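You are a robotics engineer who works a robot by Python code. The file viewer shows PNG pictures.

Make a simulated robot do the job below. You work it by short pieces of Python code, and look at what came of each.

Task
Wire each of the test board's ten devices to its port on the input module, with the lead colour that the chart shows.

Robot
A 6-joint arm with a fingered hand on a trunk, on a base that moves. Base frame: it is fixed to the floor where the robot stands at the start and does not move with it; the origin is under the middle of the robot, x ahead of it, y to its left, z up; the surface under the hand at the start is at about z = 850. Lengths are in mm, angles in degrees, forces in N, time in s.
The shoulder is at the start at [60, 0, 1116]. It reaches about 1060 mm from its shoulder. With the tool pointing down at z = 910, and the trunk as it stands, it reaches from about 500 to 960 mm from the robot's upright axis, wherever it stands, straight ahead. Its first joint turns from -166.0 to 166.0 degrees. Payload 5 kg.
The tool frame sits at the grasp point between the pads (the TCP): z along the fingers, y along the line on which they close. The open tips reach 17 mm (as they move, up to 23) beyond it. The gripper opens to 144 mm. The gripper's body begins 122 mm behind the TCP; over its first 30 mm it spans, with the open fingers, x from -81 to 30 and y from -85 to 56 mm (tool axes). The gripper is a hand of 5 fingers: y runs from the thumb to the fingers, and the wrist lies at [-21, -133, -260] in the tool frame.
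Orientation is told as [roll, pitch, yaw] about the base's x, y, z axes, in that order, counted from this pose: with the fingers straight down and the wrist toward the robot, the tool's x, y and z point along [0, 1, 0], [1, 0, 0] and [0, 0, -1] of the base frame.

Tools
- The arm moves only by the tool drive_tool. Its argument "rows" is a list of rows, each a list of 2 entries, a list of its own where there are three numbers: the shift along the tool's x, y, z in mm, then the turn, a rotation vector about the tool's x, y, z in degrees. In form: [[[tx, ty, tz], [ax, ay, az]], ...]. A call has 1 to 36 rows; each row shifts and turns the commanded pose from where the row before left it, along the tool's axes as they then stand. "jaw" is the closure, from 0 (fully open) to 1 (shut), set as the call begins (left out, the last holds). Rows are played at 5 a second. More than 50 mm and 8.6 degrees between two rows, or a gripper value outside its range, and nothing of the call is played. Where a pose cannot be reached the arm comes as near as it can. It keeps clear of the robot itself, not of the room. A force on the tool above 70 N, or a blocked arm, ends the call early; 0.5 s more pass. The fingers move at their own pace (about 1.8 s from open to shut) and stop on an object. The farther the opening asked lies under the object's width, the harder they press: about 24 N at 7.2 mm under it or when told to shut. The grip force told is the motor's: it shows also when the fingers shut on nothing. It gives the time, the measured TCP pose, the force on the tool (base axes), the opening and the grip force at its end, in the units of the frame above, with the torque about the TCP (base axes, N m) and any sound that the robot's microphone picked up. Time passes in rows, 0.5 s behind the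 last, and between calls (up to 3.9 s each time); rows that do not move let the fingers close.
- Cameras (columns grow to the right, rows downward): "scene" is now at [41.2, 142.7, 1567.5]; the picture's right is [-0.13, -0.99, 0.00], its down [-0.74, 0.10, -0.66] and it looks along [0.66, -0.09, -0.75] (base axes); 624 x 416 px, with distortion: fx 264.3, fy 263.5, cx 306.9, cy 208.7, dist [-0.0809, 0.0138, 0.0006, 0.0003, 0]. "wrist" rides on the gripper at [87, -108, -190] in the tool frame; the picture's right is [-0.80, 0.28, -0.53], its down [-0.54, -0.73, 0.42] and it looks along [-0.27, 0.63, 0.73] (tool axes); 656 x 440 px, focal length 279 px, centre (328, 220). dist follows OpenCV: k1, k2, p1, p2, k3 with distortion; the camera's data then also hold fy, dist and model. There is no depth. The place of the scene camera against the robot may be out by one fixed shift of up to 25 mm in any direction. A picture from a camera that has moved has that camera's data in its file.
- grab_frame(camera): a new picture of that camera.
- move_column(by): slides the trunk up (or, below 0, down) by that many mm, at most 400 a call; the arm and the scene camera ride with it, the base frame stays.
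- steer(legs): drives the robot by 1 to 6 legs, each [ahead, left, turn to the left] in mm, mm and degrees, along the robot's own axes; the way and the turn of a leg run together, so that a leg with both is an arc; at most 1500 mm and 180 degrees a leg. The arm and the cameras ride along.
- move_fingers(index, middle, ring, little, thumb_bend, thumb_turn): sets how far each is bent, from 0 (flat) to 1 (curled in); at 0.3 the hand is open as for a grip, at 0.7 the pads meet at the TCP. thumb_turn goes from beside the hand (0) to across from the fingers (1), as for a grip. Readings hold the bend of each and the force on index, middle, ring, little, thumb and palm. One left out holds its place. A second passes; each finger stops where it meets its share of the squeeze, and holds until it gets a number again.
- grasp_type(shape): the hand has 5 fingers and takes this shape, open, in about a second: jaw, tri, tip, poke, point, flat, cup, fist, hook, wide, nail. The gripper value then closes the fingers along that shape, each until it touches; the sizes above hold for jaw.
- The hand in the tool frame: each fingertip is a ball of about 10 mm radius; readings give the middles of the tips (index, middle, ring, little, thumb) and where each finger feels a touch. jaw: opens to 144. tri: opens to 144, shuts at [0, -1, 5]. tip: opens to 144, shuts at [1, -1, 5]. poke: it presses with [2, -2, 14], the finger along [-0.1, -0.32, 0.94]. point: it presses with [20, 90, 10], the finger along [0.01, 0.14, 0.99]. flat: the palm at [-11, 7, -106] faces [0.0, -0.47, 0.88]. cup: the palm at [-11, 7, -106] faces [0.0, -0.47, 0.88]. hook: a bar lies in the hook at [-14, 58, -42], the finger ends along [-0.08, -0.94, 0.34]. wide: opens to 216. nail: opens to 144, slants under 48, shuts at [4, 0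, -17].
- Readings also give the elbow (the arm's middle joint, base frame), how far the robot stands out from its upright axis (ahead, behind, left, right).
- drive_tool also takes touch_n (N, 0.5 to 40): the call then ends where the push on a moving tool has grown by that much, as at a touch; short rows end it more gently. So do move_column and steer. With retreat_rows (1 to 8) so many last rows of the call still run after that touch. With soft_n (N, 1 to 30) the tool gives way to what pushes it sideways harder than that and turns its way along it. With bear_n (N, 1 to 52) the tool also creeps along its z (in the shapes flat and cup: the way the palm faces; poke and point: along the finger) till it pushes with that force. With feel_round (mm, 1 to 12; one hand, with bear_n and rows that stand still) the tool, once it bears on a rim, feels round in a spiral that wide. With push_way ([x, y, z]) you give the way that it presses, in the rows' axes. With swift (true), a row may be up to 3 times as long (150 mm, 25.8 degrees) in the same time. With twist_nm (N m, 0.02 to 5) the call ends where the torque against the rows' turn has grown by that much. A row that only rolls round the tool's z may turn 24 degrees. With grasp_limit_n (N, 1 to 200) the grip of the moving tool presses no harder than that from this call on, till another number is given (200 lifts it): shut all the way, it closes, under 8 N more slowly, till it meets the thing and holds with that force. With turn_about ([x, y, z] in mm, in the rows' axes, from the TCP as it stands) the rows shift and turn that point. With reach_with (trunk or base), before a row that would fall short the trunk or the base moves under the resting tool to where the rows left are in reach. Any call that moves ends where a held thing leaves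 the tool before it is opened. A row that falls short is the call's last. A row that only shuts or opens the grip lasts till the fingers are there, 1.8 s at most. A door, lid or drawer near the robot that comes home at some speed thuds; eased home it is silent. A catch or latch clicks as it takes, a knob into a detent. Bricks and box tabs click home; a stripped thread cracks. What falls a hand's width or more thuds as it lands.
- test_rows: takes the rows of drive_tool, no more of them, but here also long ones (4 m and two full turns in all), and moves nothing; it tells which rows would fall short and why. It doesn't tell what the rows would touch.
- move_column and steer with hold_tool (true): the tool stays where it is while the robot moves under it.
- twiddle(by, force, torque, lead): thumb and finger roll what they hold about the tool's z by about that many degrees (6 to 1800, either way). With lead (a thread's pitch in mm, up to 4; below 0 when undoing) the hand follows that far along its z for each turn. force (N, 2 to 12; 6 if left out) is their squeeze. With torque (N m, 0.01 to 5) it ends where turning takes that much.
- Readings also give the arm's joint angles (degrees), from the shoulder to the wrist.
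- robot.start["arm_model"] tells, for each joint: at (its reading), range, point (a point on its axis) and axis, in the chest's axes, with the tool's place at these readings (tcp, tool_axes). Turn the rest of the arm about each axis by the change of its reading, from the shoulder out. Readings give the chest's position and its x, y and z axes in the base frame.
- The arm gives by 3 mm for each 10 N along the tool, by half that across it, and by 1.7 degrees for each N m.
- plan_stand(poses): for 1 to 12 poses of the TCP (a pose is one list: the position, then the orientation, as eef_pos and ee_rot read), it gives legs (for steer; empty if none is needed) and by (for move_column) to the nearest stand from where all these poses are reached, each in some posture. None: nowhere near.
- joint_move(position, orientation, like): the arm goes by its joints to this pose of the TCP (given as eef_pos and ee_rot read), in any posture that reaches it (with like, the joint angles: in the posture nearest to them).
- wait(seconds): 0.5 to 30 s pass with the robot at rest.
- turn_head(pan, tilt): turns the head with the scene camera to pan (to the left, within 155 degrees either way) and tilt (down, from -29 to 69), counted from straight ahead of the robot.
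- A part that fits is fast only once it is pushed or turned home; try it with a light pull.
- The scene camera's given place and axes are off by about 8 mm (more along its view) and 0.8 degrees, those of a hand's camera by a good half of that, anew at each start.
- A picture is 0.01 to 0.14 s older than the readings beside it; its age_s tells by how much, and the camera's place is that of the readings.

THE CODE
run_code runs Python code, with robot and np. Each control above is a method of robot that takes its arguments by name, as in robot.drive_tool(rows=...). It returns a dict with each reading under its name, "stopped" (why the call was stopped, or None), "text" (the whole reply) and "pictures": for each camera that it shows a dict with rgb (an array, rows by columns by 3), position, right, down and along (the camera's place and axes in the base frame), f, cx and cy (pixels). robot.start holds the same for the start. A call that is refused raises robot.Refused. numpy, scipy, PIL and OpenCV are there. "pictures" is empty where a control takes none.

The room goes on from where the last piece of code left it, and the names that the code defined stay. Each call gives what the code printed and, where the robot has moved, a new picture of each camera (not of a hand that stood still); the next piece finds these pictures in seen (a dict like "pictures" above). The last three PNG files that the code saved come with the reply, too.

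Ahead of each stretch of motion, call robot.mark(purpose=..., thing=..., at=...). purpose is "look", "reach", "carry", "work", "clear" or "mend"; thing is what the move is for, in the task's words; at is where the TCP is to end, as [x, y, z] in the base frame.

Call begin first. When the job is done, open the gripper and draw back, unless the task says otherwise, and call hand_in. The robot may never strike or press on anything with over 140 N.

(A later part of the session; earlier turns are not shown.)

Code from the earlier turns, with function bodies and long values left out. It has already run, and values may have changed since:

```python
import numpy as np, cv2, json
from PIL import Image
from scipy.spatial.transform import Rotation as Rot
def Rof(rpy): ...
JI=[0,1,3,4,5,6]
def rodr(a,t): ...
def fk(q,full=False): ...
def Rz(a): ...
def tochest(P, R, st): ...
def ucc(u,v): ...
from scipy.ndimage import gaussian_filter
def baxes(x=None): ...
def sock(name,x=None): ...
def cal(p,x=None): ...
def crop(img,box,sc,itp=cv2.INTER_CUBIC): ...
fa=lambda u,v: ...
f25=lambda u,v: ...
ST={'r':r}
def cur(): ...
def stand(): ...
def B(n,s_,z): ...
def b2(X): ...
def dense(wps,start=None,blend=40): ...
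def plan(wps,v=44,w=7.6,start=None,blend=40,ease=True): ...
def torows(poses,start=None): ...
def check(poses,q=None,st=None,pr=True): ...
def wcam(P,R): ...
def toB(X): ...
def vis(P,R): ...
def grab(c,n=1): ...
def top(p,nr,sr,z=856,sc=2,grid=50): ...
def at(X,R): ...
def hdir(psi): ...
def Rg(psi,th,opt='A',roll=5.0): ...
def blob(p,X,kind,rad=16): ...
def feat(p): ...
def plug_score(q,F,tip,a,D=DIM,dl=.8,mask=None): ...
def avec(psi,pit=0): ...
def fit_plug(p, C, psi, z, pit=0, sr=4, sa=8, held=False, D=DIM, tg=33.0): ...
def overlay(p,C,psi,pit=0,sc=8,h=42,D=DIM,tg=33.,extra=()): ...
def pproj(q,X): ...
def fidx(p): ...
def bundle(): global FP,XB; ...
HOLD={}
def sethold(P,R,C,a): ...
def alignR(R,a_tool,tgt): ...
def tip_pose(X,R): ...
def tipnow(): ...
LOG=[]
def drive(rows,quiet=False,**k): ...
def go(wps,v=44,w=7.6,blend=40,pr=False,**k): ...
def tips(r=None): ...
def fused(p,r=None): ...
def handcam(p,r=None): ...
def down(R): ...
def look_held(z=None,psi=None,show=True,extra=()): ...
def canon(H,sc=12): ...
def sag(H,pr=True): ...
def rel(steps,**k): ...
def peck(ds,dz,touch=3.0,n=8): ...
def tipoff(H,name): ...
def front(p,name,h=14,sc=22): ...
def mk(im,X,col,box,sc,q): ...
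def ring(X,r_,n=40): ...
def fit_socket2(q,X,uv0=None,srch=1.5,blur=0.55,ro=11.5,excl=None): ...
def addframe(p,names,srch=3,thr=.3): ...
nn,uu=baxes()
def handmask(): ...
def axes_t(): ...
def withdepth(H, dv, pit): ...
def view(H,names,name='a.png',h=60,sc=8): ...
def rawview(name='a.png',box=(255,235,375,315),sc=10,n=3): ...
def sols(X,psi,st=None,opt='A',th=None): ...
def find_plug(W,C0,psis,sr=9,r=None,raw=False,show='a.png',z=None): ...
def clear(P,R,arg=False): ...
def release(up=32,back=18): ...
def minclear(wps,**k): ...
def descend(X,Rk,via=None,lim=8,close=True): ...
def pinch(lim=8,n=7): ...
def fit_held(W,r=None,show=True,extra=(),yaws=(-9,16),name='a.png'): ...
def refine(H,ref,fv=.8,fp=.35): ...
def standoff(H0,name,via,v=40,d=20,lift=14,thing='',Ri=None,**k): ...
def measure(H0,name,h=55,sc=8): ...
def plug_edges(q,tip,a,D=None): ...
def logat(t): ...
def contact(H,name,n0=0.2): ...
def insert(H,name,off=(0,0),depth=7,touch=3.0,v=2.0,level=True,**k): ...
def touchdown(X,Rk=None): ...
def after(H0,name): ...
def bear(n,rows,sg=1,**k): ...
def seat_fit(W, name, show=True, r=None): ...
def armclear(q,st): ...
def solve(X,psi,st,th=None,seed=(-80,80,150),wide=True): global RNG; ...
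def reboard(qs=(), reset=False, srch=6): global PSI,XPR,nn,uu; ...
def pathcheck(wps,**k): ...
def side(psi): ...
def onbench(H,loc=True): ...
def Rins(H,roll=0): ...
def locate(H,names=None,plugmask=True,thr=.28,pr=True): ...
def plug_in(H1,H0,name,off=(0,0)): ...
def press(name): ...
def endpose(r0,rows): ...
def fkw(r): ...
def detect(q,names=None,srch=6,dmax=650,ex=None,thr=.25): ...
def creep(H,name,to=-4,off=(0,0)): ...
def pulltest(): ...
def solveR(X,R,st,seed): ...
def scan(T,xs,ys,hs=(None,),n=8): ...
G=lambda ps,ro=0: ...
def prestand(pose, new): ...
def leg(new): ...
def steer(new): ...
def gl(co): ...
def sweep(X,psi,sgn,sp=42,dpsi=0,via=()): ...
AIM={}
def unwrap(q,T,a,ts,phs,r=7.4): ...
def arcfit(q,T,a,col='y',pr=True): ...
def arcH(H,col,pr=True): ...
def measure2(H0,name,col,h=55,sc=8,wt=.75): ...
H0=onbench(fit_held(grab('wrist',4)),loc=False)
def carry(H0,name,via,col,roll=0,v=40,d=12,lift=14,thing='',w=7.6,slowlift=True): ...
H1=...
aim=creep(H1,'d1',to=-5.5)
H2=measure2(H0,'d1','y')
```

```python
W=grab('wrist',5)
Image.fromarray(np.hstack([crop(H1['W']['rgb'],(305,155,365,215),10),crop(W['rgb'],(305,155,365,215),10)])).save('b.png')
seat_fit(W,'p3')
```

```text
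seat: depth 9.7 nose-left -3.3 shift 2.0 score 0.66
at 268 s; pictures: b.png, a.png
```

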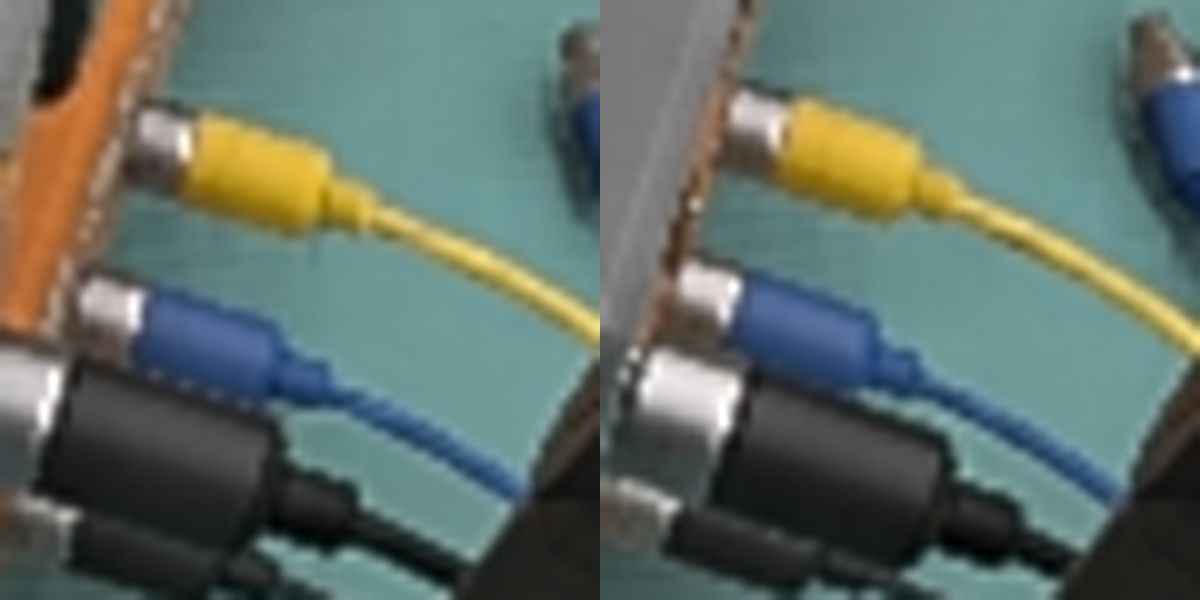

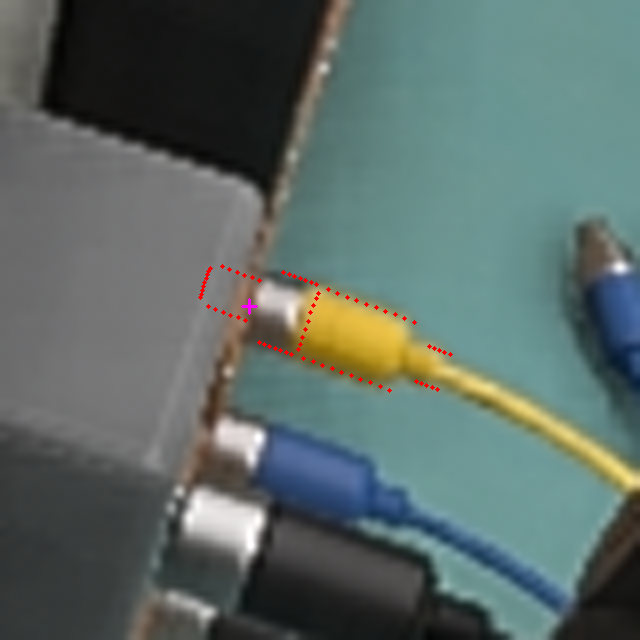

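```python
COL={'p1':'k','d2':'k','p2':'b','p3':'y','d1':'y','d4':'b','p4':'b','d6':'b','p5':'y','d3':'y','p6':'y','d8':'y','p7':'y','d5':'y','p8':'k','d10':'k','p9':'k','d7':'k','p10':'b','d9':'b'}
def depth_edge(W,name,r=None,d0=11.,sh=0,span=.55):
    q=cal(handcam(W,r)[0]) if 'dist' not in W else cal(W);ts=np.arange(12,34,.1);U=unwrap(q,sock(name)+nn*d0+uu*sh,nn,ts,np.arcsin(np.linspace(-span,span,15))).mean(0);c=COL[name]
    ch=(U[:,0]+U[:,1])/2-U[:,2] if c=='y' else (U[:,2]-(U[:,0]+U[:,1])/2 if c=='b' else -U.mean(-1))
    i=45+np.argmax(np.gradient(gaussian_filter(ch,4))[45:175]);lo=ch[i-42:i-26].mean();hi=ch[i+26:i+42].mean();m=(lo+hi)/2
    j=i-22+np.argmax(ch[i-22:i+22]>m);te=ts[j-1]+.1*(m-ch[j-1])/(ch[j]-ch[j-1]+1e-9);return round(d0-(te-22),1)
for W_,r_ in[(H1['W'],H1['r']),(W,None)]: print({n:depth_edge(W_,n,r_) for n in('p1','p2','p3','d2')})
```

```text
{'p1': np.float64(11.4), 'p2': np.float64(11.5), 'p3': np.float64(11.9), 'd2': np.float64(11.0)}
{'p1': np.float64(11.1), 'p2': np.float64(11.1), 'p3': np.float64(11.4), 'd2': np.float64(11.2)}
at 268 s; pictures: none, as the robot has not moved
```

```python
H2=withdepth(H2,H2['dv'],3.8);HOLD['c'],HOLD['a']=H2['c'],H2['a'];e=tipoff(H2,'d1');print(e)
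def nowH(H):
    W=grab('wrist',2);q,P,R=handcam(W);G_=dict(H);G_.update(W=W,q=q,P=P,R=R,r=ST['r']);return G_
r=rel([(.7,-e[1]*.6,-e[2]*.6),(.7,-e[1]*.4,-e[2]*.4),(.6,0,0)]);H3=nowH(H2);print(tipoff(H3,'d1'));view(H3,['d1'],h=55)
```

```text
[-5.9 -2.5  1.6]
t 268.5 rot [19.1, 0.0, -90.7] F [-0.4, -0.1, 0.5] Fm None M [0.0, -0.01, 0.03] w 7.4 g 5.8 ff [5.6, 5.7] stop  []
[-3.3  1.8 -0.2]
at 269 s; pictures: scene, wrist, a.png
```

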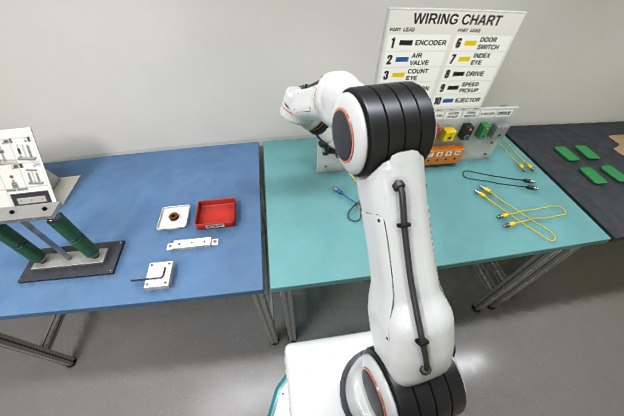

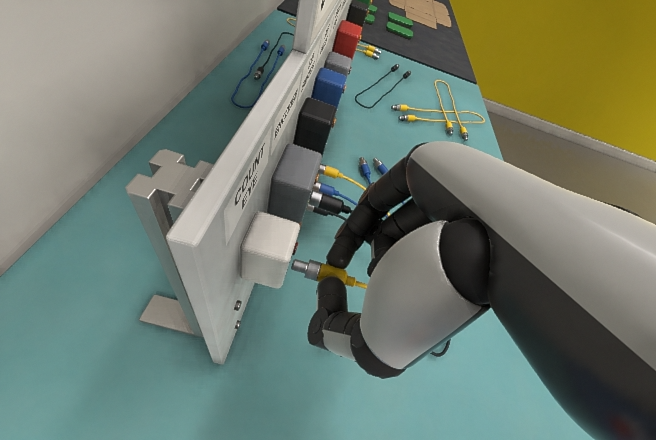

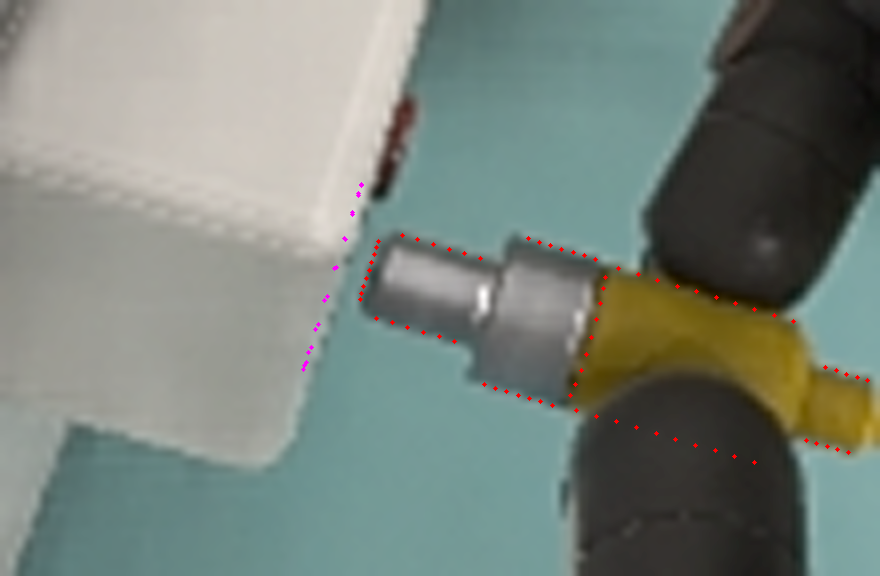

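```python
for r0,rows,k,r in LOG[8:]:
    if r['stopped'] or k.get('bear_n'): print('%.1f --'%r['time_s'],'stop' if r['stopped'] else 'bear');continue
    P0,R0_=np.array(r0['eef_pos']),Rof(r0['ee_rot']);p,R_=P0.copy(),R0_.copy();last=[]
    for d,a in rows: last.append(R_@np.array(d));p=p+last[-1];R_=R_@Rot.from_rotvec(np.radians(a)).as_matrix()
    f=lambda v:np.round([v@nn,v@uu,v[2]],1).tolist()
    print('%.1f'%r['time_s'],len(rows),'cmd',f(p-P0),'err',f(np.array(r['eef_pos'])-p),'last',[f(x) for x in last[-2:]],'F%.0f'%np.linalg.norm(r['force']),'base',r['robot x, y, heading'],'q1',r['joint angles'][0])
```

```text
77.6 -- stop
94.3 -- bear
96.9 5 cmd [-33.9, 5.5, -26.1] err [0.7, 1.7, -0.1] last [[-6.3, 1.7, -9.2], [-2.8, 0.8, -4.1]] F0 base [38.6, 217.1, 5.4] q1 -19.0
98.0 4 cmd [-0.0, -0.0, -8.0] err [1.1, -2.3, 0.7] last [[-0.0, -0.0, -2.7], [-0.0, 0.0, -1.2]] F0 base [38.5, 217.1, 5.4] q1 -19.2
99.6 3 cmd [0.0, 0.0, 0.0] err [-0.2, 0.3, -0.3] last [[0.0, 0.0, 0.0], [0.0, 0.0, 0.0]] F1 base [38.6, 217.1, 5.4] q1 -19.2
101.3 6 cmd [21.3, -13.6, 1.0] err [-2.3, 0.5, -0.9] last [[5.4, -3.4, -0.8], [2.4, -1.5, -0.4]] F1 base [38.5, 217.1, 5.4] q1 -14.4
102.5 -- stop
103.9 -- bear
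106.0 -- bear
108.2 9 cmd [9.4, 4.9, 37.6] err [0.8, -2.8, -2.9] last [[7.9, 0.4, 2.0], [5.7, -0.0, 0.0]] F1 base [38.6, 217.1, 5.4] q1 -21.9
111.1 -- stop
113.0 -- stop
114.6 -- bear
115.6 -- bear
118.3 2 cmd [0.0, 0.0, 0.0] err [0.3, -0.4, -0.1] last [[0.0, 0.0, 0.0], [0.0, 0.0, 0.0]] F0 base [38.6, 217.1, 5.4] q1 -20.7
121.9 12 cmd [-25.7, 323.1, -0.3] err [-1.7, 2.1, 0.8] last [[16.3, 20.7, -26.4], [7.4, 9.2, -12.0]] F1 base [38.5, 217.1, 5.4] q1 7.7
123.2 4 cmd [8.5, -2.8, -33.8] err [-2.9, -0.3, -2.1] last [[1.9, -0.6, -11.6], [-0.0, -0.0, -5.3]] F1 base [38.6, 217.1, 5.4] q1 7.4
124.5 -- stop
126.8 -- bear
131.6 21 cmd [-12.5, -399.8, 142.9] err [3.3, 1.3, -0.3] last [[28.2, 24.9, -8.9], [17.4, 0.8, -0.3]] F2 base [38.5, 217.1, 5.4] q1 -26.9
135.2 -- stop
137.7 7 cmd [-59.1, -5.6, -137.6] err [0.9, -1.2, -0.5] last [[-0.1, -0.0, -28.6], [0.0, 0.0, -12.9]] F0 base [38.5, 217.1, 5.4] q1 -28.4
139.8 3 cmd [0.0, 0.0, 0.0] err [0.0, -0.1, -0.1] last [[0.0, 0.0, 0.0], [0.0, 0.0, 0.0]] F1 base [38.5, 217.1, 5.4] q1 -28.4
142.3 6 cmd [1.6, -5.5, -2.3] err [-0.3, 0.9, 0.5] last [[0.3, -1.1, -0.5], [0.1, -0.5, -0.2]] F1 base [38.6, 217.1, 5.4] q1 -21.4
144.0 -- stop
146.1 -- bear
148.4 9 cmd [23.4, 15.6, 142.9] err [2.3, 1.6, 0.6] last [[16.7, 5.0, 22.2], [13.2, -0.0, 0.0]] F1 base [38.5, 217.1, 5.4] q1 -27.0
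152.3 -- stop
153.8 -- bear
155.3 -- bear
156.8 -- bear
157.8 -- bear
159.9 2 cmd [0.0, 0.0, 0.0] err [-0.3, -0.1, -0.2] last [[0.0, 0.0, 0.0], [0.0, 0.0, 0.0]] F1 base [38.6, 217.1, 5.4] q1 -26.1
161.6 6 cmd [-178.9, -50.1, 60.8] err [0.1, 2.7, 3.0] last [[-39.0, -12.2, 7.0], [-17.5, -5.5, 3.1]] F1 base [38.6, 217.1, 5.4] q1 -36.3
174.8 14 cmd [-29.2, -48.8, -179.3] err [-1.8, -0.1, -1.4] last [[8.0, 5.3, -22.8], [8.0, 5.4, -16.4]] F0 base [0.3, 666.6, 5.5] q1 13.7
176.8 7 cmd [-18.7, -5.0, -20.1] err [0.3, 0.6, 2.2] last [[-4.8, -3.0, -2.2], [-2.2, -1.3, -1.0]] F0 base [0.3, 666.6, 5.5] q1 14.3
178.4 -- stop
180.3 -- bear
185.2 21 cmd [182.8, 223.7, 38.2] err [0.0, -0.9, -5.5] last [[33.2, -1.9, -12.7], [16.1, -0.1, -0.3]] F0 base [0.3, 666.6, 5.5] q1 32.4
189.0 -- stop
191.1 5 cmd [-18.0, 0.0, 0.0] err [1.5, 0.1, -0.1] last [[-4.0, 0.0, -0.0], [-2.0, 0.0, -0.0]] F1 base [0.3, 666.6, 5.5] q1 32.4
192.7 4 cmd [14.5, 0.8, 0.6] err [-3.0, -0.8, -0.3] last [[3.6, 0.1, 0.0], [3.6, 0.0, -0.0]] F1 base [0.3, 666.6, 5.5] q1 31.9
195.5 -- stop
197.3 -- stop
198.8 -- bear
200.4 -- bear
203.3 5 cmd [-8.5, -3.0, -4.7] err [0.0, -2.0, -2.8] last [[-3.0, -1.0, -1.7], [-2.5, -1.0, -1.5]] F1 base [0.3, 666.6, 5.5] q1 31.3
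204.7 5 cmd [0.0, 0.3, 1.2] err [-1.3, 0.9, 2.2] last [[0.0, 0.0, 0.0], [0.0, 0.0, 0.0]] F1 base [0.3, 666.6, 5.5] q1 31.4
206.2 -- bear
207.7 -- bear
209.2 -- bear
210.6 -- bear
211.5 -- bear
214.4 2 cmd [0.0, 0.0, 0.0] err [0.2, 0.5, 0.3] last [[0.0, 0.0, 0.0], [0.0, 0.0, 0.0]] F0 base [0.3, 666.6, 5.5] q1 31.0
218.6 18 cmd [-351.1, -37.3, 0.0] err [-3.9, 0.0, -0.9] last [[-18.0, -2.1, -3.4], [-8.1, -1.0, -1.5]] F1 base [0.3, 666.6, 5.5] q1 32.8
223.3 9 cmd [25.8, 16.9, -36.5] err [1.0, -0.2, -1.2] last [[6.4, 4.1, -1.1], [2.9, 1.9, -0.4]] F0 base [21.4, 497.2, 5.4] q1 31.9
230.3 -- stop
232.8 -- bear
237.1 18 cmd [298.7, -111.0, 38.4] err [-0.6, 0.5, -3.1] last [[4.5, 0.0, 0.0], [2.5, -0.0, 0.0]] F0 base [21.4, 497.2, 5.4] q1 20.4
239.2 4 cmd [5.7, 1.8, 6.9] err [-0.1, 0.0, 0.8] last [[0.7, 0.6, 2.1], [3.6, 0.1, 0.5]] F1 base [21.4, 497.2, 5.4] q1 21.1
242.0 -- stop
244.3 -- stop
246.3 8 cmd [10.8, 0.0, 0.0] err [-7.0, 1.9, -3.4] last [[1.8, 0.0, 0.0], [1.8, 0.0, 0.0]] F15 base [21.3, 497.1, 5.4] q1 20.4
249.0 5 cmd [-4.5, -0.0, 0.0] err [3.3, -0.6, -1.8] last [[0.0, 0.0, 0.0], [0.0, 0.0, 0.0]] F5 base [21.5, 497.2, 5.4] q1 20.3
251.1 2 cmd [0.0, 0.0, 0.0] err [-0.2, 0.4, -0.2] last [[0.0, 0.0, 0.0], [0.0, 0.0, 0.0]] F1 base [21.4, 497.2, 5.4] q1 20.3
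255.1 18 cmd [-359.6, 68.3, 4.4] err [-0.4, 0.2, 1.0] last [[-18.3, 3.3, -3.4], [-8.2, 1.5, -1.5]] F1 base [21.4, 497.2, 5.4] q1 30.7
256.4 5 cmd [-25.9, 8.2, -41.0] err [-2.3, 0.7, 0.4] last [[-2.1, 0.7, -12.7], [0.0, -0.0, -5.9]] F1 base [21.4, 497.2, 5.4] q1 36.2
257.9 -- stop
260.6 -- bear
266.3 24 cmd [360.8, -307.1, 143.2] err [-2.9, 0.9, -1.2] last [[4.5, -0.0, -0.0], [2.5, 0.0, -0.0]] F1 base [21.4, 497.2, 5.4] q1 -8.6
267.5 3 cmd [7.5, -0.5, 2.1] err [1.1, -2.7, 2.1] last [[1.9, -0.2, 0.9], [4.2, -0.0, 0.1]] F1 base [21.4, 497.2, 5.4] q1 -8.5
268.5 3 cmd [2.0, 2.5, -1.6] err [0.7, 2.3, -0.4] last [[0.7, 1.0, -0.6], [0.6, -0.0, -0.0]] F1 base [21.4, 497.2, 5.4] q1 -8.2
at 269 s; pictures: none, as the robot has not moved
```

```python
def standof(r):
    o=ST['r'];ST['r']=r;s=stand();ST['r']=o;return s
def jpath(r0,rows):
    p,R_=np.array(r0['eef_pos']),Rof(r0['ee_rot']);pp=[(p,R_)]
    for d,a in rows: p=p+R_@np.array(d);R_=R_@Rot.from_rotvec(np.radians(a)).as_matrix();pp.append((p,R_))
    s=standof(r0);q=np.array(r0['joint angles'],float);Q=[]
    for p,R_ in pp:
        pc,Rc=tochest(p,R_,s)
        for it in range(30):
            p0,R0_=fk(q);J=jac(q);e=np.r_[pc-p0,np.degrees(Rot.from_matrix(Rc@R0_.T).as_rotvec())]
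            dq=np.linalg.solve(J,e);q=q.copy();q[JI]+=dq
            if abs(dq).max()<1e-5: break
        Q.append(q.copy())
    return np.array(Q),pp[-1],s
def jac(q):
    p0,R0_=fk(q);J=[]
    for j in JI:
        q2=q.copy();q2[j]+=.01;p1,R1=fk(q2);J.append(np.r_[p1-p0,np.degrees(Rot.from_matrix(R1@R0_.T).as_rotvec())]/.01)
    return np.array(J).T
np.set_printoptions(linewidth=200,precision=2,suppress=True)
for i,(r0,rows,k,r) in enumerate(LOG):
    if r['stopped'] or k.get('bear_n') or np.linalg.norm(r['force'])>3: print('--');continue
    Q,(p,R_),s=jpath(r0,rows);M=Rz(s[2]).T;e=np.r_[M@(np.array(r['eef_pos'])-p),M@np.degrees(Rot.from_matrix(Rof(r['ee_rot'])@R_.T).as_rotvec())]
    print('%.1f'%r['time_s'],'lastdq',(Q[-1]-Q[max(0,len(Q)-3)])[JI],'jerr',np.array(r['joint angles'])[JI]-np.array(r0['joint angles'])[JI]-(Q[-1]-Q[0])[JI],'e',e[:3],'dchest',np.array(r['chest position'])-r0['chest position'])
```

```text
60.2 lastdq [ 0.13  2.31 -1.29  0.98 -0.31 -2.05] jerr [ 0.02  0.25 -0.27  0.24  0.16 -0.2 ] e [ 0.61 -0.71 -0.9 ] dchest [ 0.  -0.1  0.1]
--
63.7 lastdq [ 0. -0.  0. -0. -0.  0.] jerr [-0.   0.  -0.   0.   0.   0.1] e [-0.1   0.01 -0.3 ] dchest [0.1 0.1 0.1]
65.1 lastdq [ 1.37 -1.63  3.79 -4.64 -6.71  2.18] jerr [-0.15 -0.04 -0.13  0.35  0.26 -0.81] e [-0.24  2.46  1.74] dchest [-0.1 -0.2 -0.1]
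--
70.7 lastdq [ 0.2   2.4  -4.71  0.69  3.69 -1.81] jerr [ 0.18 -0.08 -0.03 -0.03 -0.06 -0.03] e [ 0.26 -2.08  0.56] dchest [ 0.5  0.2 -0.1]
--
--
--
--
96.9 lastdq [  1.22  -3.7    9.98  -7.64 -12.66   7.77] jerr [ 0.05  0.01  0.26 -0.42 -0.2   0.84] e [ 0.73 -1.67 -0.1 ] dchest [-0.3 -0.1  0. ]
98.0 lastdq [ 0.    0.45 -0.06 -0.29 -0.18  0.55] jerr [-0.2  -0.02 -0.18  0.4   0.17 -0.33] e [1.12 2.3  0.7 ] dchest [0. 0. 0.]
99.6 lastdq [ 0.  0. -0.  0.  0.  0.] jerr [-0.   0.   0.1  0.   0.  -0. ] e [-0.23 -0.28 -0.3 ] dchest [0. 0. 0.]
101.3 lastdq [ 0.77  0.52  0.26 -6.52 -2.17  5.65] jerr [ 0.16  0.11 -0.09  0.36 -0.37 -0.13] e [-2.3  -0.45 -0.87] dchest [ 0.  -0.2  0. ]
--
--
--
108.2 lastdq [ 0.13  2.49 -4.93  1.73  3.42 -2.63] jerr [-0.14  0.39 -0.24 -0.37  0.21 -0.01] e [ 0.86  2.82 -2.85] dchest [0.3 0.4 0. ]
--
--
--
--
118.3 lastdq [ 0. -0.  0. -0. -0.  0.] jerr [-0.   0.3 -0.4  0.1  0.2 -0.6] e [ 0.34  0.37 -0.1 ] dchest [-0.3  0.2  1. ]
121.9 lastdq [ 2.7   7.28 -6.17 -1.33 -2.63  1.16] jerr [-0.11 -0.39  0.83 -0.41 -0.01  1.06] e [-1.73 -2.1   0.81] dchest [-0.7 -0.6 -1.3]
123.2 lastdq [-0.06  1.99 -0.71 -1.02 -0.55  1.81] jerr [-0.02 -0.05  0.17 -0.14 -0.01  0.13] e [-2.92  0.32 -2.1 ] dchest [ 0.  -0.1  0.1]
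--
--
131.6 lastdq [ 4.49  4.56 -5.78  0.2  -2.95 -2.55] jerr [ 0.38  0.33 -0.5   0.3  -0.2  -0.47] e [ 3.26 -1.31 -0.26] dchest [-0.3 -0.3  0.8]
--
137.7 lastdq [-0.    4.24 -0.29 -1.37 -2.64  4.8 ] jerr [ 0.14  0.1  -0.32  0.13 -0.12 -0.43] e [ 0.86  1.2  -0.52] dchest [-0.1  0.   0. ]
139.8 lastdq [-0. -0.  0. -0. -0.  0.] jerr [-0.   0.  -0.   0.1  0.1 -0. ] e [ 0.01  0.1  -0.1 ] dchest [0. 0. 0.]
142.3 lastdq [ 2.72 -1.76  3.28 -7.78 -8.9   2.73] jerr [ 0.   -0.1   0.27 -1.07  0.18  0.93] e [-0.32 -0.93  0.49] dchest [-0.1 -0.3 -0.1]
--
--
148.4 lastdq [ 1.72  2.15 -6.94 -0.27  2.76 -5.83] jerr [ 0.14  0.08 -0.38  0.48  0.03 -0.79] e [ 2.28 -1.59  0.62] dchest [0.4 0.3 0. ]
--
--
--
--
--
159.9 lastdq [ 0. -0.  0.  0. -0.  0.] jerr [-0.   0.2 -0.2 -0.   0.1  0.1] e [-0.29  0.13 -0.2 ] dchest [-0.6  0.5 -1.2]
161.6 lastdq [-3.06 -1.65  0.84 -0.06 11.09  2.08] jerr [ 0.21 -0.08 -0.23 -0.42  0.37 -0.5 ] e [ 0.08 -2.71  2.98] dchest [-0.4  0.3 -0.1]
174.8 lastdq [ 2.15  8.21 -9.02  1.65  2.21  2.52] jerr [-0.2  -0.04  0.37  0.52 -0.34  0.13] e [-1.78  0.07 -1.42] dchest [-0.1  0.3 -1.4]
176.8 lastdq [ 0.07 -0.86  2.11  1.87 -1.85  2.15] jerr [ 0.07 -0.08 -0.19 -0.2   0.07  0.17] e [ 0.29 -0.62  2.18] dchest [0. 0. 0.]
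--
--
185.2 lastdq [ -2.55   7.38 -10.9   -1.69   4.65   0.87] jerr [-0.13  0.35 -0.02 -0.74  0.12  0.64] e [ 0.01  0.87 -5.45] dchest [ 0.9 -0.4  0.4]
--
191.1 lastdq [ 0.27 -0.93  1.65  0.2  -0.9   0.16] jerr [-0.09  0.16 -0.23 -0.01  0.19 -0.04] e [ 1.52 -0.11 -0.1 ] dchest [-0.1  0.   0. ]
192.7 lastdq [-0.31  1.19 -2.15 -0.25  1.17 -0.26] jerr [ 0.08 -0.29  0.59  0.07 -0.38  0.13] e [-2.97  0.8  -0.26] dchest [0.1 0.  0. ]
--
--
--
--
203.3 lastdq [ 0.09 -0.91  2.12  0.11 -1.4   0.73] jerr [-0.04  0.04  0.41  0.12 -0.34 -0.  ] e [ 0.04  1.99 -2.8 ] dchest [-0.1  0.2 -0.1]
204.7 lastdq [ 0.  0. -0.  0.  0. -0.] jerr [ 0.08 -0.04 -0.33  0.09  0.26 -0.28] e [-1.32 -0.87  2.2 ] dchest [ 0.1 -0.1  0.1]
--
--
--
--
--
214.4 lastdq [ 0.  0.  0.  0. -0.  0.] jerr [-0.   0.4 -0.7 -0.1  0.6 -0.3] e [ 0.15 -0.52  0.3 ] dchest [-1.5 -0.8 -0.4]
218.6 lastdq [ 2.75  1.12 -0.73  2.36  3.85  4.59] jerr [-0.03 -0.06  0.36 -0.3  -0.18 -0.05] e [-3.87  0.04 -0.92] dchest [-0.5  0.1  0. ]
223.3 lastdq [-0.09  1.64 -2.81 -0.98  1.35 -1.46] jerr [ 0.    0.47 -0.59 -0.18  0.74 -0.65] e [ 1.    0.15 -1.22] dchest [0.1 0.  0. ]
--
--
237.1 lastdq [-0.22  0.95 -1.66  0.11  0.84 -0.49] jerr [-0.08  0.14  0.17 -0.35 -0.16  0.36] e [-0.61 -0.51 -3.14] dchest [0.4 0.2 0. ]
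239.2 lastdq [ 0.13  0.73 -1.89  1.05  1.31 -3.82] jerr [ 0.14 -0.07 -0.08  0.3   0.28 -0.17] e [-0.05 -0.03  0.82] dchest [ 0.1 -0.1 -0.1]
--
--
--
--
251.1 lastdq [ 0. -0.  0.  0. -0.  0.] jerr [-0.   0.1 -0.1 -0.   0.   0.2] e [-0.24 -0.38 -0.2 ] dchest [-1.2 -1.3  0.7]
255.1 lastdq [ 3.37  1.53 -1.36  1.98  3.68  3.65] jerr [ 0.1  -0.15  0.13  0.05 -0.   -0.21] e [-0.36 -0.21  0.99] dchest [-0.5 -0.4  0. ]
256.4 lastdq [ 0.47  1.97 -0.44  1.47 -1.88  1.91] jerr [-0.01  0.3  -0.26 -0.42  0.31  0.25] e [-2.28 -0.67  0.38] dchest [ 0.  -0.1  0. ]
--
--
266.3 lastdq [ 0.11  1.02 -1.61  0.12  0.38 -0.72] jerr [ 0.05 -0.51  0.92 -0.22 -0.54  0.38] e [-2.95 -0.9  -1.18] dchest [0.4 1.2 0.6]
267.5 lastdq [ 0.12  2.   -3.82  0.68  3.21 -3.98] jerr [-0.06 -0.18  0.15  0.27 -0.21  0.23] e [1.07 2.73 2.14] dchest [0.1 0.1 0. ]
268.5 lastdq [ 0.11  0.22 -0.25  0.01 -0.06 -0.08] jerr [ 0.04  0.15 -0.17  0.08 -0.07 -0.03] e [ 0.67 -2.27 -0.38] dchest [0.  0.  0.1]
at 269 s; pictures: none, as the robot has not moved
```

```python
for nm in('p2','d2'): print(nm,end=' ');seat_fit(H3['W'],nm,show=False)
for i,(r0,rows,k,r) in enumerate(LOG):
    if not(r['stopped'] or k.get('bear_n')): continue
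    P0,R0_=np.array(r0['eef_pos']),Rof(r0['ee_rot']);p,R_=P0.copy(),R0_.copy()
    for d,a in rows: p=p+R_@np.array(d);R_=R_@Rot.from_rotvec(np.radians(a)).as_matrix()
    f=lambda v:np.round([v@nn,v@uu,v[2]],1).tolist()
    print('%.1f'%r['time_s'],len(rows),{a:b for a,b in k.items() if a in('touch_n','bear_n')},'way',f(R0_@np.array(k['push_way'])) if 'push_way' in k else '','cmd',f(p-P0),'err',f(np.array(r['eef_pos'])-p),'F',f(np.array(r['force'])),(r['stopped'] or '')[:17])
print(LOG[-1][3]['text']);print(robot.start['text'][:3000])
```

```text
p2 seat: depth 11.1 nose-left 1.5 shift -0.5 score 0.42
d2 seat: depth 10.7 nose-left -2.9 shift 1.5 score 0.33
61.5 5 {'touch_n': 2.5} way  cmd [0.0, 0.0, -10.0] err [0.9, -0.1, 8.9] F [0.1, 0.3, 1.8] stopped in row 3:
68.6 7 {'bear_n': 3} way [-0.0, 0.0, -1.0] cmd [0.0, 0.0, 0.0] err [-1.1, 0.3, -2.2] F [0.1, 0.2, 2.1] 
73.5 14 {'touch_n': 3.0} way  cmd [33.7, -2.1, 0.1] err [-12.8, -0.0, -1.0] F [-1.4, 0.3, -0.3] stopped in row 10
75.3 11 {'touch_n': 3.0} way  cmd [13.0, -0.5, 1.8] err [-12.2, -1.5, 0.4] F [-1.7, -0.1, -0.5] stopped in row 7:
77.6 13 {'touch_n': 8.0} way  cmd [12.0, 1.4, -1.2] err [-11.9, 1.2, -1.7] F [-4.4, 0.8, -0.9] stopped in row 9:
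94.3 5 {'bear_n': 3} way [1.0, -0.0, -0.0] cmd [0.0, 0.0, 0.0] err [-11.7, 2.0, 0.9] F [-0.2, 0.5, 0.0] 
102.5 5 {'touch_n': 2.5} way  cmd [2.3, -0.4, -9.0] err [1.1, -1.5, 6.0] F [0.2, 0.4, 0.5] stopped in row 4:
103.9 7 {'bear_n': 3} way [-0.0, 0.0, -1.0] cmd [1.1, -0.2, -0.0] err [0.0, 0.3, 1.4] F [0.0, 0.0, 0.9] 
106.0 8 {'bear_n': 4} way [0.0, 0.0, -1.0] cmd [0.0, 0.2, 0.0] err [0.6, 1.2, -1.4] F [-0.6, 0.7, 3.9] 
111.1 13 {'touch_n': 3.5} way  cmd [33.3, 2.5, 2.7] err [-8.3, 1.0, 0.2] F [-0.8, -0.5, -0.7] stopped in row 11
113.0 7 {'touch_n': 11.0} way  cmd [10.5, -0.0, -0.7] err [-5.8, 0.4, 1.0] F [-2.5, -1.0, 0.4] stopped in row 7:
114.6 7 {'bear_n': 16} way [1.0, -0.0, 0.0] cmd [0.0, 0.0, 0.0] err [4.2, -1.2, -1.0] F [-13.4, -1.5, 1.8] 
115.6 4 {'bear_n': 4} way [-1.0, 0.0, 0.0] cmd [0.0, 0.0, 0.0] err [-3.5, -0.5, 0.7] F [7.2, -1.6, -1.1] 
124.5 6 {'touch_n': 2.5} way  cmd [2.0, 0.2, -10.0] err [-0.4, -1.0, 8.9] F [0.5, -0.1, 0.7] stopped in row 4:
126.8 7 {'bear_n': 3} way [0.0, 0.0, -1.0] cmd [0.0, 0.0, 0.0] err [0.4, -0.7, -1.6] F [-0.1, -0.3, 3.2] 
135.2 11 {'touch_n': 2.5} way  cmd [24.3, -1.2, 2.7] err [-1.9, -0.8, 0.4] F [-0.2, 0.6, -0.7] stopped in row 11
144.0 6 {'touch_n': 2.5} way  cmd [2.2, -0.9, -9.5] err [-0.4, -0.4, 3.3] F [-0.4, -0.4, 0.1] stopped in row 6:
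146.1 6 {'bear_n': 3} way [0.0, 0.0, -1.0] cmd [0.0, 0.0, 0.0] err [-0.5, -0.8, 0.1] F [-0.0, -1.1, 3.7] 
152.3 9 {'touch_n': 2.2} way  cmd [29.0, -1.8, 0.3] err [-2.8, -1.5, -1.4] F [-0.9, -0.5, 0.0] stopped in row 9:
153.8 6 {'bear_n': 4} way [1.0, -0.0, 0.0] cmd [0.0, 0.0, 0.0] err [1.0, 2.4, -0.1] F [-3.3, 2.2, -1.0] 
155.3 6 {'bear_n': 16} way [1.0, -0.0, -0.0] cmd [0.0, 0.0, 0.0] err [3.3, -0.8, 0.2] F [-14.7, 2.8, 0.0] 
156.8 5 {'bear_n': 20} way [1.0, -0.0, -0.0] cmd [0.0, 0.7, 0.0] err [6.5, -2.0, 0.5] F [-13.2, 0.3, 1.2] 
157.8 4 {'bear_n': 2.5} way [-1.0, 0.0, 0.0] cmd [0.0, 0.0, 0.0] err [-3.1, 0.2, -1.7] F [4.8, -1.1, -1.5] 
178.4 6 {'touch_n': 2.5} way  cmd [2.6, -0.9, -9.4] err [0.9, 0.5, 4.0] F [-0.4, 0.2, 2.4] stopped in row 6:
180.3 7 {'bear_n': 3} way [0.0, -0.0, -1.0] cmd [0.0, 0.0, 0.0] err [-0.1, 0.3, -1.1] F [-0.3, 0.7, 3.1] 
189.0 11 {'touch_n': 2.2} way  cmd [35.6, 3.1, 5.5] err [-4.5, 0.8, 2.9] F [0.2, -0.3, -0.2] stopped in row 11
195.5 11 {'touch_n': 1.8} way  cmd [12.9, 0.6, 1.1] err [-3.1, -0.2, -0.0] F [0.0, 0.7, 0.0] stopped in row 11
197.3 8 {'touch_n': 3.5} way  cmd [5.0, -1.0, -0.3] err [-2.6, 0.2, -0.7] F [-0.6, -1.0, 0.5] stopped in row 6:
198.8 4 {'bear_n': 4} way [1.0, -0.0, 0.0] cmd [0.0, 0.0, 0.0] err [0.3, 0.5, 0.7] F [-1.6, -1.1, 0.8] 
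200.4 4 {'bear_n': 8} way [1.0, -0.0, 0.0] cmd [0.0, 0.0, 0.0] err [4.0, 0.7, 0.7] F [-0.1, 2.5, 0.7] 
206.2 6 {'bear_n': 4} way [1.0, -0.0, -0.0] cmd [0.0, 0.0, 0.0] err [2.3, 1.3, -1.0] F [-4.1, 0.5, 0.6] 
207.7 6 {'bear_n': 20} way [1.0, -0.0, 0.0] cmd [0.0, 0.0, 0.0] err [3.0, 0.7, 0.1] F [-18.6, -0.5, 2.3] 
209.2 6 {'bear_n': 22} way [1.0, -0.0, 0.0] cmd [-0.0, -0.2, 0.7] err [1.9, 0.7, -0.3] F [-20.1, 1.1, 2.6] 
210.6 5 {'bear_n': 27} way [1.0, -0.0, -0.0] cmd [-0.0, -0.4, 1.2] err [6.3, -0.3, 0.2] F [-21.3, 0.1, 0.9] 
211.5 4 {'bear_n': 2.5} way [-1.0, 0.0, 0.0] cmd [0.0, 0.0, 0.0] err [-2.4, -1.3, 1.9] F [7.3, 2.2, -1.6] 
230.3 5 {'touch_n': 2.5} way  cmd [-1.6, -2.1, -6.0] err [-1.1, 0.4, 3.9] F [-0.5, -0.4, 1.0] stopped in row 5:
232.8 7 {'bear_n': 3} way [-0.0, -0.0, -1.0] cmd [0.0, 0.0, 0.0] err [0.7, -1.2, -0.8] F [0.5, -0.1, 4.0] 
242.0 8 {'touch_n': 1.8} way  cmd [9.6, 0.0, 0.0] err [-3.8, -1.0, 0.2] F [-0.3, -0.2, -0.2] stopped in row 8:
244.3 7 {'touch_n': 6} way  cmd [6.9, 0.0, 0.0] err [-0.3, -0.3, -0.9] F [-0.7, 0.8, -0.9] stopped in row 7:
257.9 6 {'touch_n': 2.5} way  cmd [1.5, -0.4, -10.0] err [2.5, 0.5, 6.0] F [1.3, 0.1, -0.4] stopped in row 5:
260.6 7 {'bear_n': 3} way [-0.0, 0.0, -1.0] cmd [0.0, 0.0, 0.0] err [-0.3, -0.1, -1.6] F [1.3, 0.7, 3.4] 
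time_s: 268.5
eef_pos: [780.2, 508.3, 987.7]
ee_rot: [19.1, 0.0, -90.7]
force: [-0.4, -0.1, 0.5]
moment: [0.0, -0.01, 0.03]
width: 7.4
grip_force: 5.8
shape: nail
bend: [0.74, 1.0, 1.0, 1.0, 0.52, 1.0]
finger forces: [5.6, 0.0, 0.1, 0.0, 5.7, 0.0]
fingertips: [[4.7, 12.6, -15.0], [-12.3, -2.8, -82.8], [-36.0, -6.0, -93.7], [-52.9, -7.9, -100.8], [3.2, -16.3, -17.5]]
touch: [[3.4, 4.6, -14.2], -, -, -, [2.5, -7.7, -14.8]]
joint angles: [-8.2, 34.1, 0.0, 84.2, -67.3, 74.6, 112.3]
elbow: [308.0, 554.3, 1385.2]
joints allow a turn about the tool's z of: [130.0, -80.0]
trunk travel left (down, up): [-525.0, 65.0]
robot x, y, heading: [21.4, 497.2, 5.4]
stands out: [802.0, 319.0, 319.0, 319.0]
chest position: [23.2, 495.0, 1116.1]
chest axes: [[0.9956, 0.0942, -0.0015], [-0.0942, 0.9956, -0.0005], [0.0014, 0.0007, 1.0]]
head pan, tilt: [-7.8, 48.6]
time_s: 0.0
eef_pos: [490.5, -86.3, 1130.3]
ee_rot: [0.1, 0.0, -0.1]
force: [0.6, -0.1, 0.2]
moment: [0.01, -0.03, 0.03]
width: 143.9
grip_force: 0.1
shape: jaw
bend: [0.3, 0.3, 0.3, 0.3, 0.3, 0.97]
finger forces: [0.0, 0.0, 0.0, 0.0, 0.1, 0.0]
fingertips: [[9.5, 80.9, 4.3], [-16.2, 81.5, 5.6], [-39.0, 82.8, -0.1], [-60.8, 79.6, -26.0], [0.6, -83.2, 3.0]]
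joint angles: [20.1, -21.0, 0.0, 126.3, 6.0, 47.6, -42.9]
elbow: [-24.2, 31.9, 1460.5]
trunk travel left (down, up): [-525.0, 65.0]
robot x, y, heading: [-0.9, 0.4, 0.2]
stands out: [598.0, 319.0, 319.0, 319.0]
chest position: [-0.8, 0.6, 1115.8]
chest axes: [[1.0, 0.0, -0.0003], [0.0, 1.0, -0.0002], [0.0003, 0.0002, 1.0]]
head pan, tilt: [-7.7, 48.6]
at 269 s; pictures: none, as the robot has not moved
```

```python
r=rel([(0,-1.0,.35),(.6,-.5,.15)]+[(1.1,0,0)]*6,touch_n=1.8);H3=nowH(H2);print(tipoff(H3,'d1'));tips()
print('edge depth',depth_edge(H3['W'],'d1',d0=2),depth_edge(H3['W'],'d2'));H=fit_held(H3['W'],show=False);view(H3,['d1'],h=55)
```

```text
t 270.3 rot [19.1, 0.0, -90.7] F [-0.3, 1.1, -0.2] Fm None M [0.02, -0.02, -0.04] w 7.4 g 6.5 ff [5.5, 5.7] stop stopped in row 7: the force on the tool changed by as much as was aske []
[ 0.01  0.99 -0.02]
TCP [ -32.68 -149.86  987.7 ] tipsB [ -34.43 -137.37 1003.41] [ -33.7  -166.35 1005.28] touch [[4.0, 4.9, -13.9], [3.1, -7.7, -15.2]] B [ -33.94 -145.06 1002.14] [ -33.92 -157.73 1003.08]
edge depth 0.2 11.5
held: fwd 0.0 left 1.78 yaw 4.6 (tip left 4.44) score 0.65
at 270 s; pictures: scene, wrist, a.png
```

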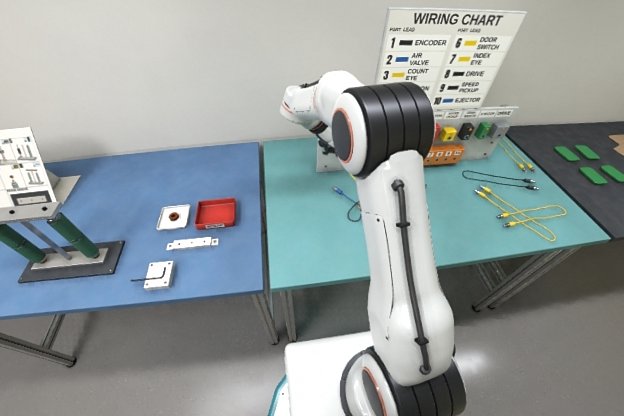

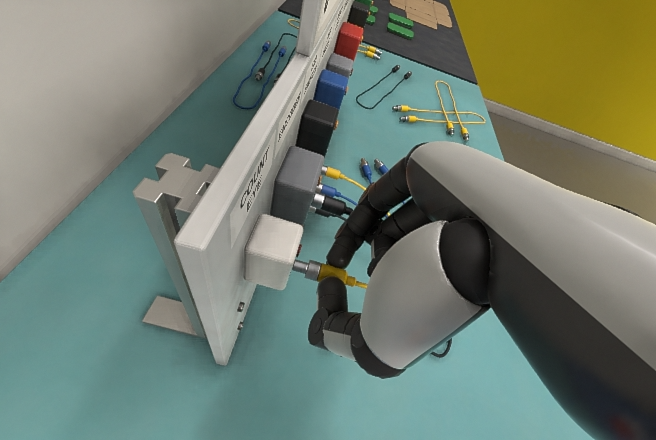

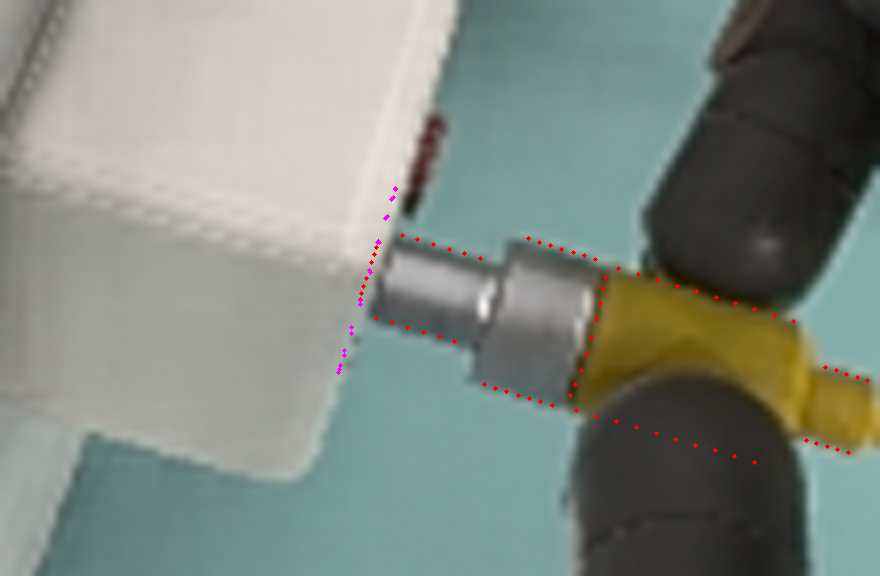

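```python
r=rel([(.2,-.8,0),(.8,-.2,0)]+[(1.1,0,0)]*4,touch_n=3.2,jaw=1.0,grasp_limit_n=12);H3=nowH(H2);print(tipoff(H3,'d1'));tips()
print('edge depth',depth_edge(H3['W'],'d1',d0=3),depth_edge(H3['W'],'d2'));H=fit_held(H3['W'],show=False);view(H3,['d1'],h=55)
```

```text
t 271.7 rot [19.1, -0.1, -90.7] F [-2.1, -0.4, 0.1] Fm None M [0.01, -0.04, -0.05] w 7.3 g 8.8 ff [7.9, 7.7] stop stopped in row 4: the force on the tool changed by as much as was aske []
[ 0.81 -1.14  0.11]
TCP [ -31.77 -152.09  987.5 ] tipsB [ -33.12 -139.08 1004.35] [ -32.79 -168.61 1005.06] touch [[3.9, 5.2, -13.9], [2.5, -8.4, -15.6]] B [ -33.16 -147.03 1001.92] [ -33.64 -160.75 1003.04]
edge depth 0.7 11.7
held: fwd -0.3 left 1.64 yaw 3.4 (tip left 3.59) score 0.64
at 272 s; pictures: scene, wrist, a.png
```

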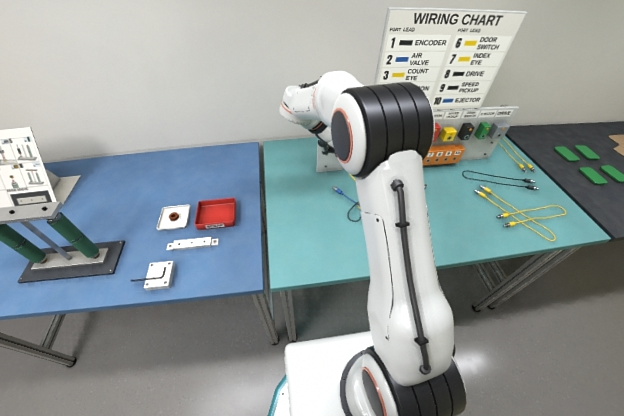

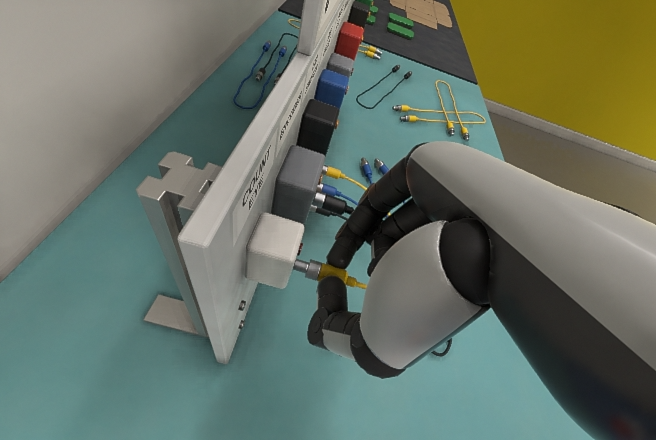

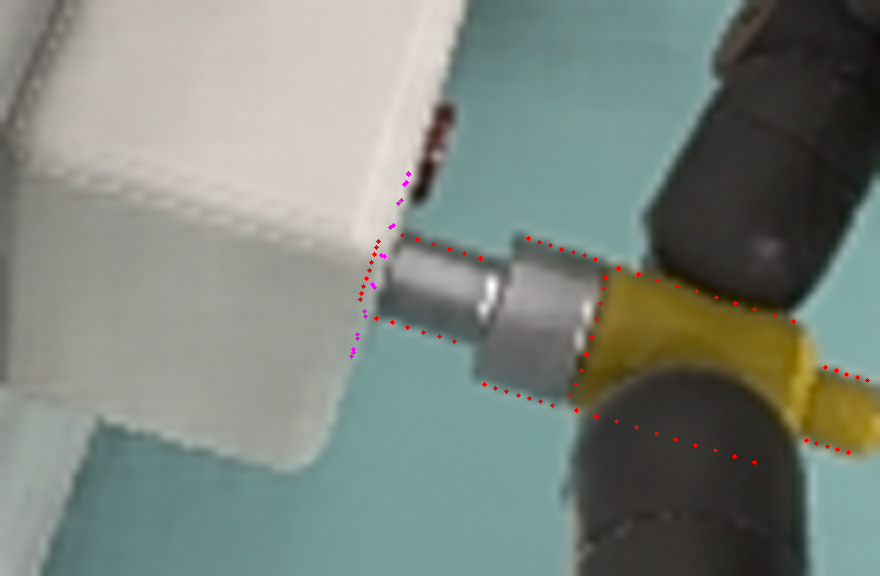

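```python
r=robot.wait(seconds=2.0);ST['r']=r;F=np.array(r['mean force']);print('F',F@nn,F@uu,F[2],r['moment'],r['touch'])
H=refine(fit_held(grab('wrist',6),show=False),H0);arcH(H,'y')
S=grab('scene',4)
for r0,rows,k,r_ in LOG:
    if r_.get('mean force') is not None and not k.get('bear_n') and np.linalg.norm(r_['mean force'])<1.5: print(r_['time_s'],r_['mean force'])
```

```text
F -1.5382312355485743 -0.08913285579799798 0.06 [0.01, -0.04, -0.01] [[4.1, 5.8, -13.8], None, None, None, [3.0, -8.1, -16.1]]
held: fwd -0.4 left 1.92 yaw 3.1 (tip left 3.73) score 0.64
t0 21.98 toward-cam 1.9 deg, in-image 0.4 deg, rms 0.053
63.7 [0.05, 0.0, 0.63]
99.6 [-0.09, -0.19, -0.14]
118.3 [0.25, -0.09, 0.32]
139.8 [-0.04, -0.11, -0.06]
159.9 [0.32, 0.04, 0.06]
204.7 [-0.29, -0.2, 0.19]
214.4 [0.45, -0.68, 0.2]
251.1 [0.3, -0.11, -0.2]
at 274 s; pictures: scene, wrist
```

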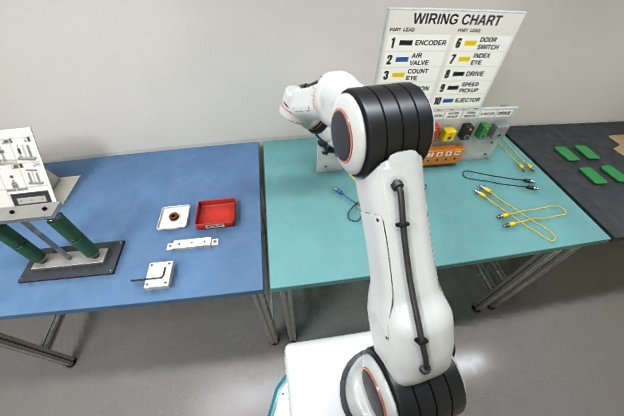

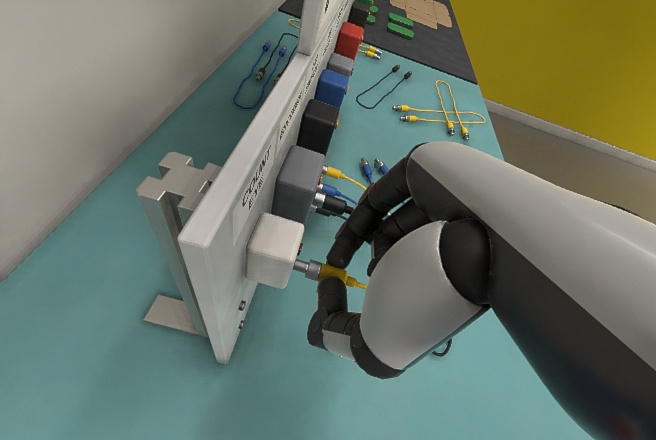

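```python
r=rel([(.2,.4,.3),(.6,.2,.2)]+[(1.1,0,0)]*5,touch_n=6,jaw=1.0,grasp_limit_n=16);H3=nowH(H2);print(tipoff(H3,'d1'));tips()
print('edge depth',depth_edge(H3['W'],'d1',d0=4),depth_edge(H3['W'],'d2'));H=fit_held(H3['W'],show=False);view(H3,['d1'],h=55)
```

```text
t 275.2 rot [19.1, -0.1, -90.7] F [-2.3, 0.0, -0.6] Fm None M [-0.04, -0.06, 0.02] w 8.2 g 15.6 ff [12.6, 12.9] stop stopped in row 5: the force on the tool changed by as much as was aske []
[1.46 0.1  0.64]
TCP [ -31.   -150.61  988.8 ] tipsB [ -33.21 -139.3  1004.65] [ -32.54 -166.89 1007.77] touch [[4.1, 5.0, -15.1], [3.4, -8.1, -16.7]] B [ -32.57 -145.77 1004.42] [ -32.41 -158.93 1005.68]
edge depth 0.8 11.5
held: fwd -0.8 left 1.39 yaw 4.6 (tip left 4.06) score 0.63
at 275 s; pictures: scene, wrist, a.png
```

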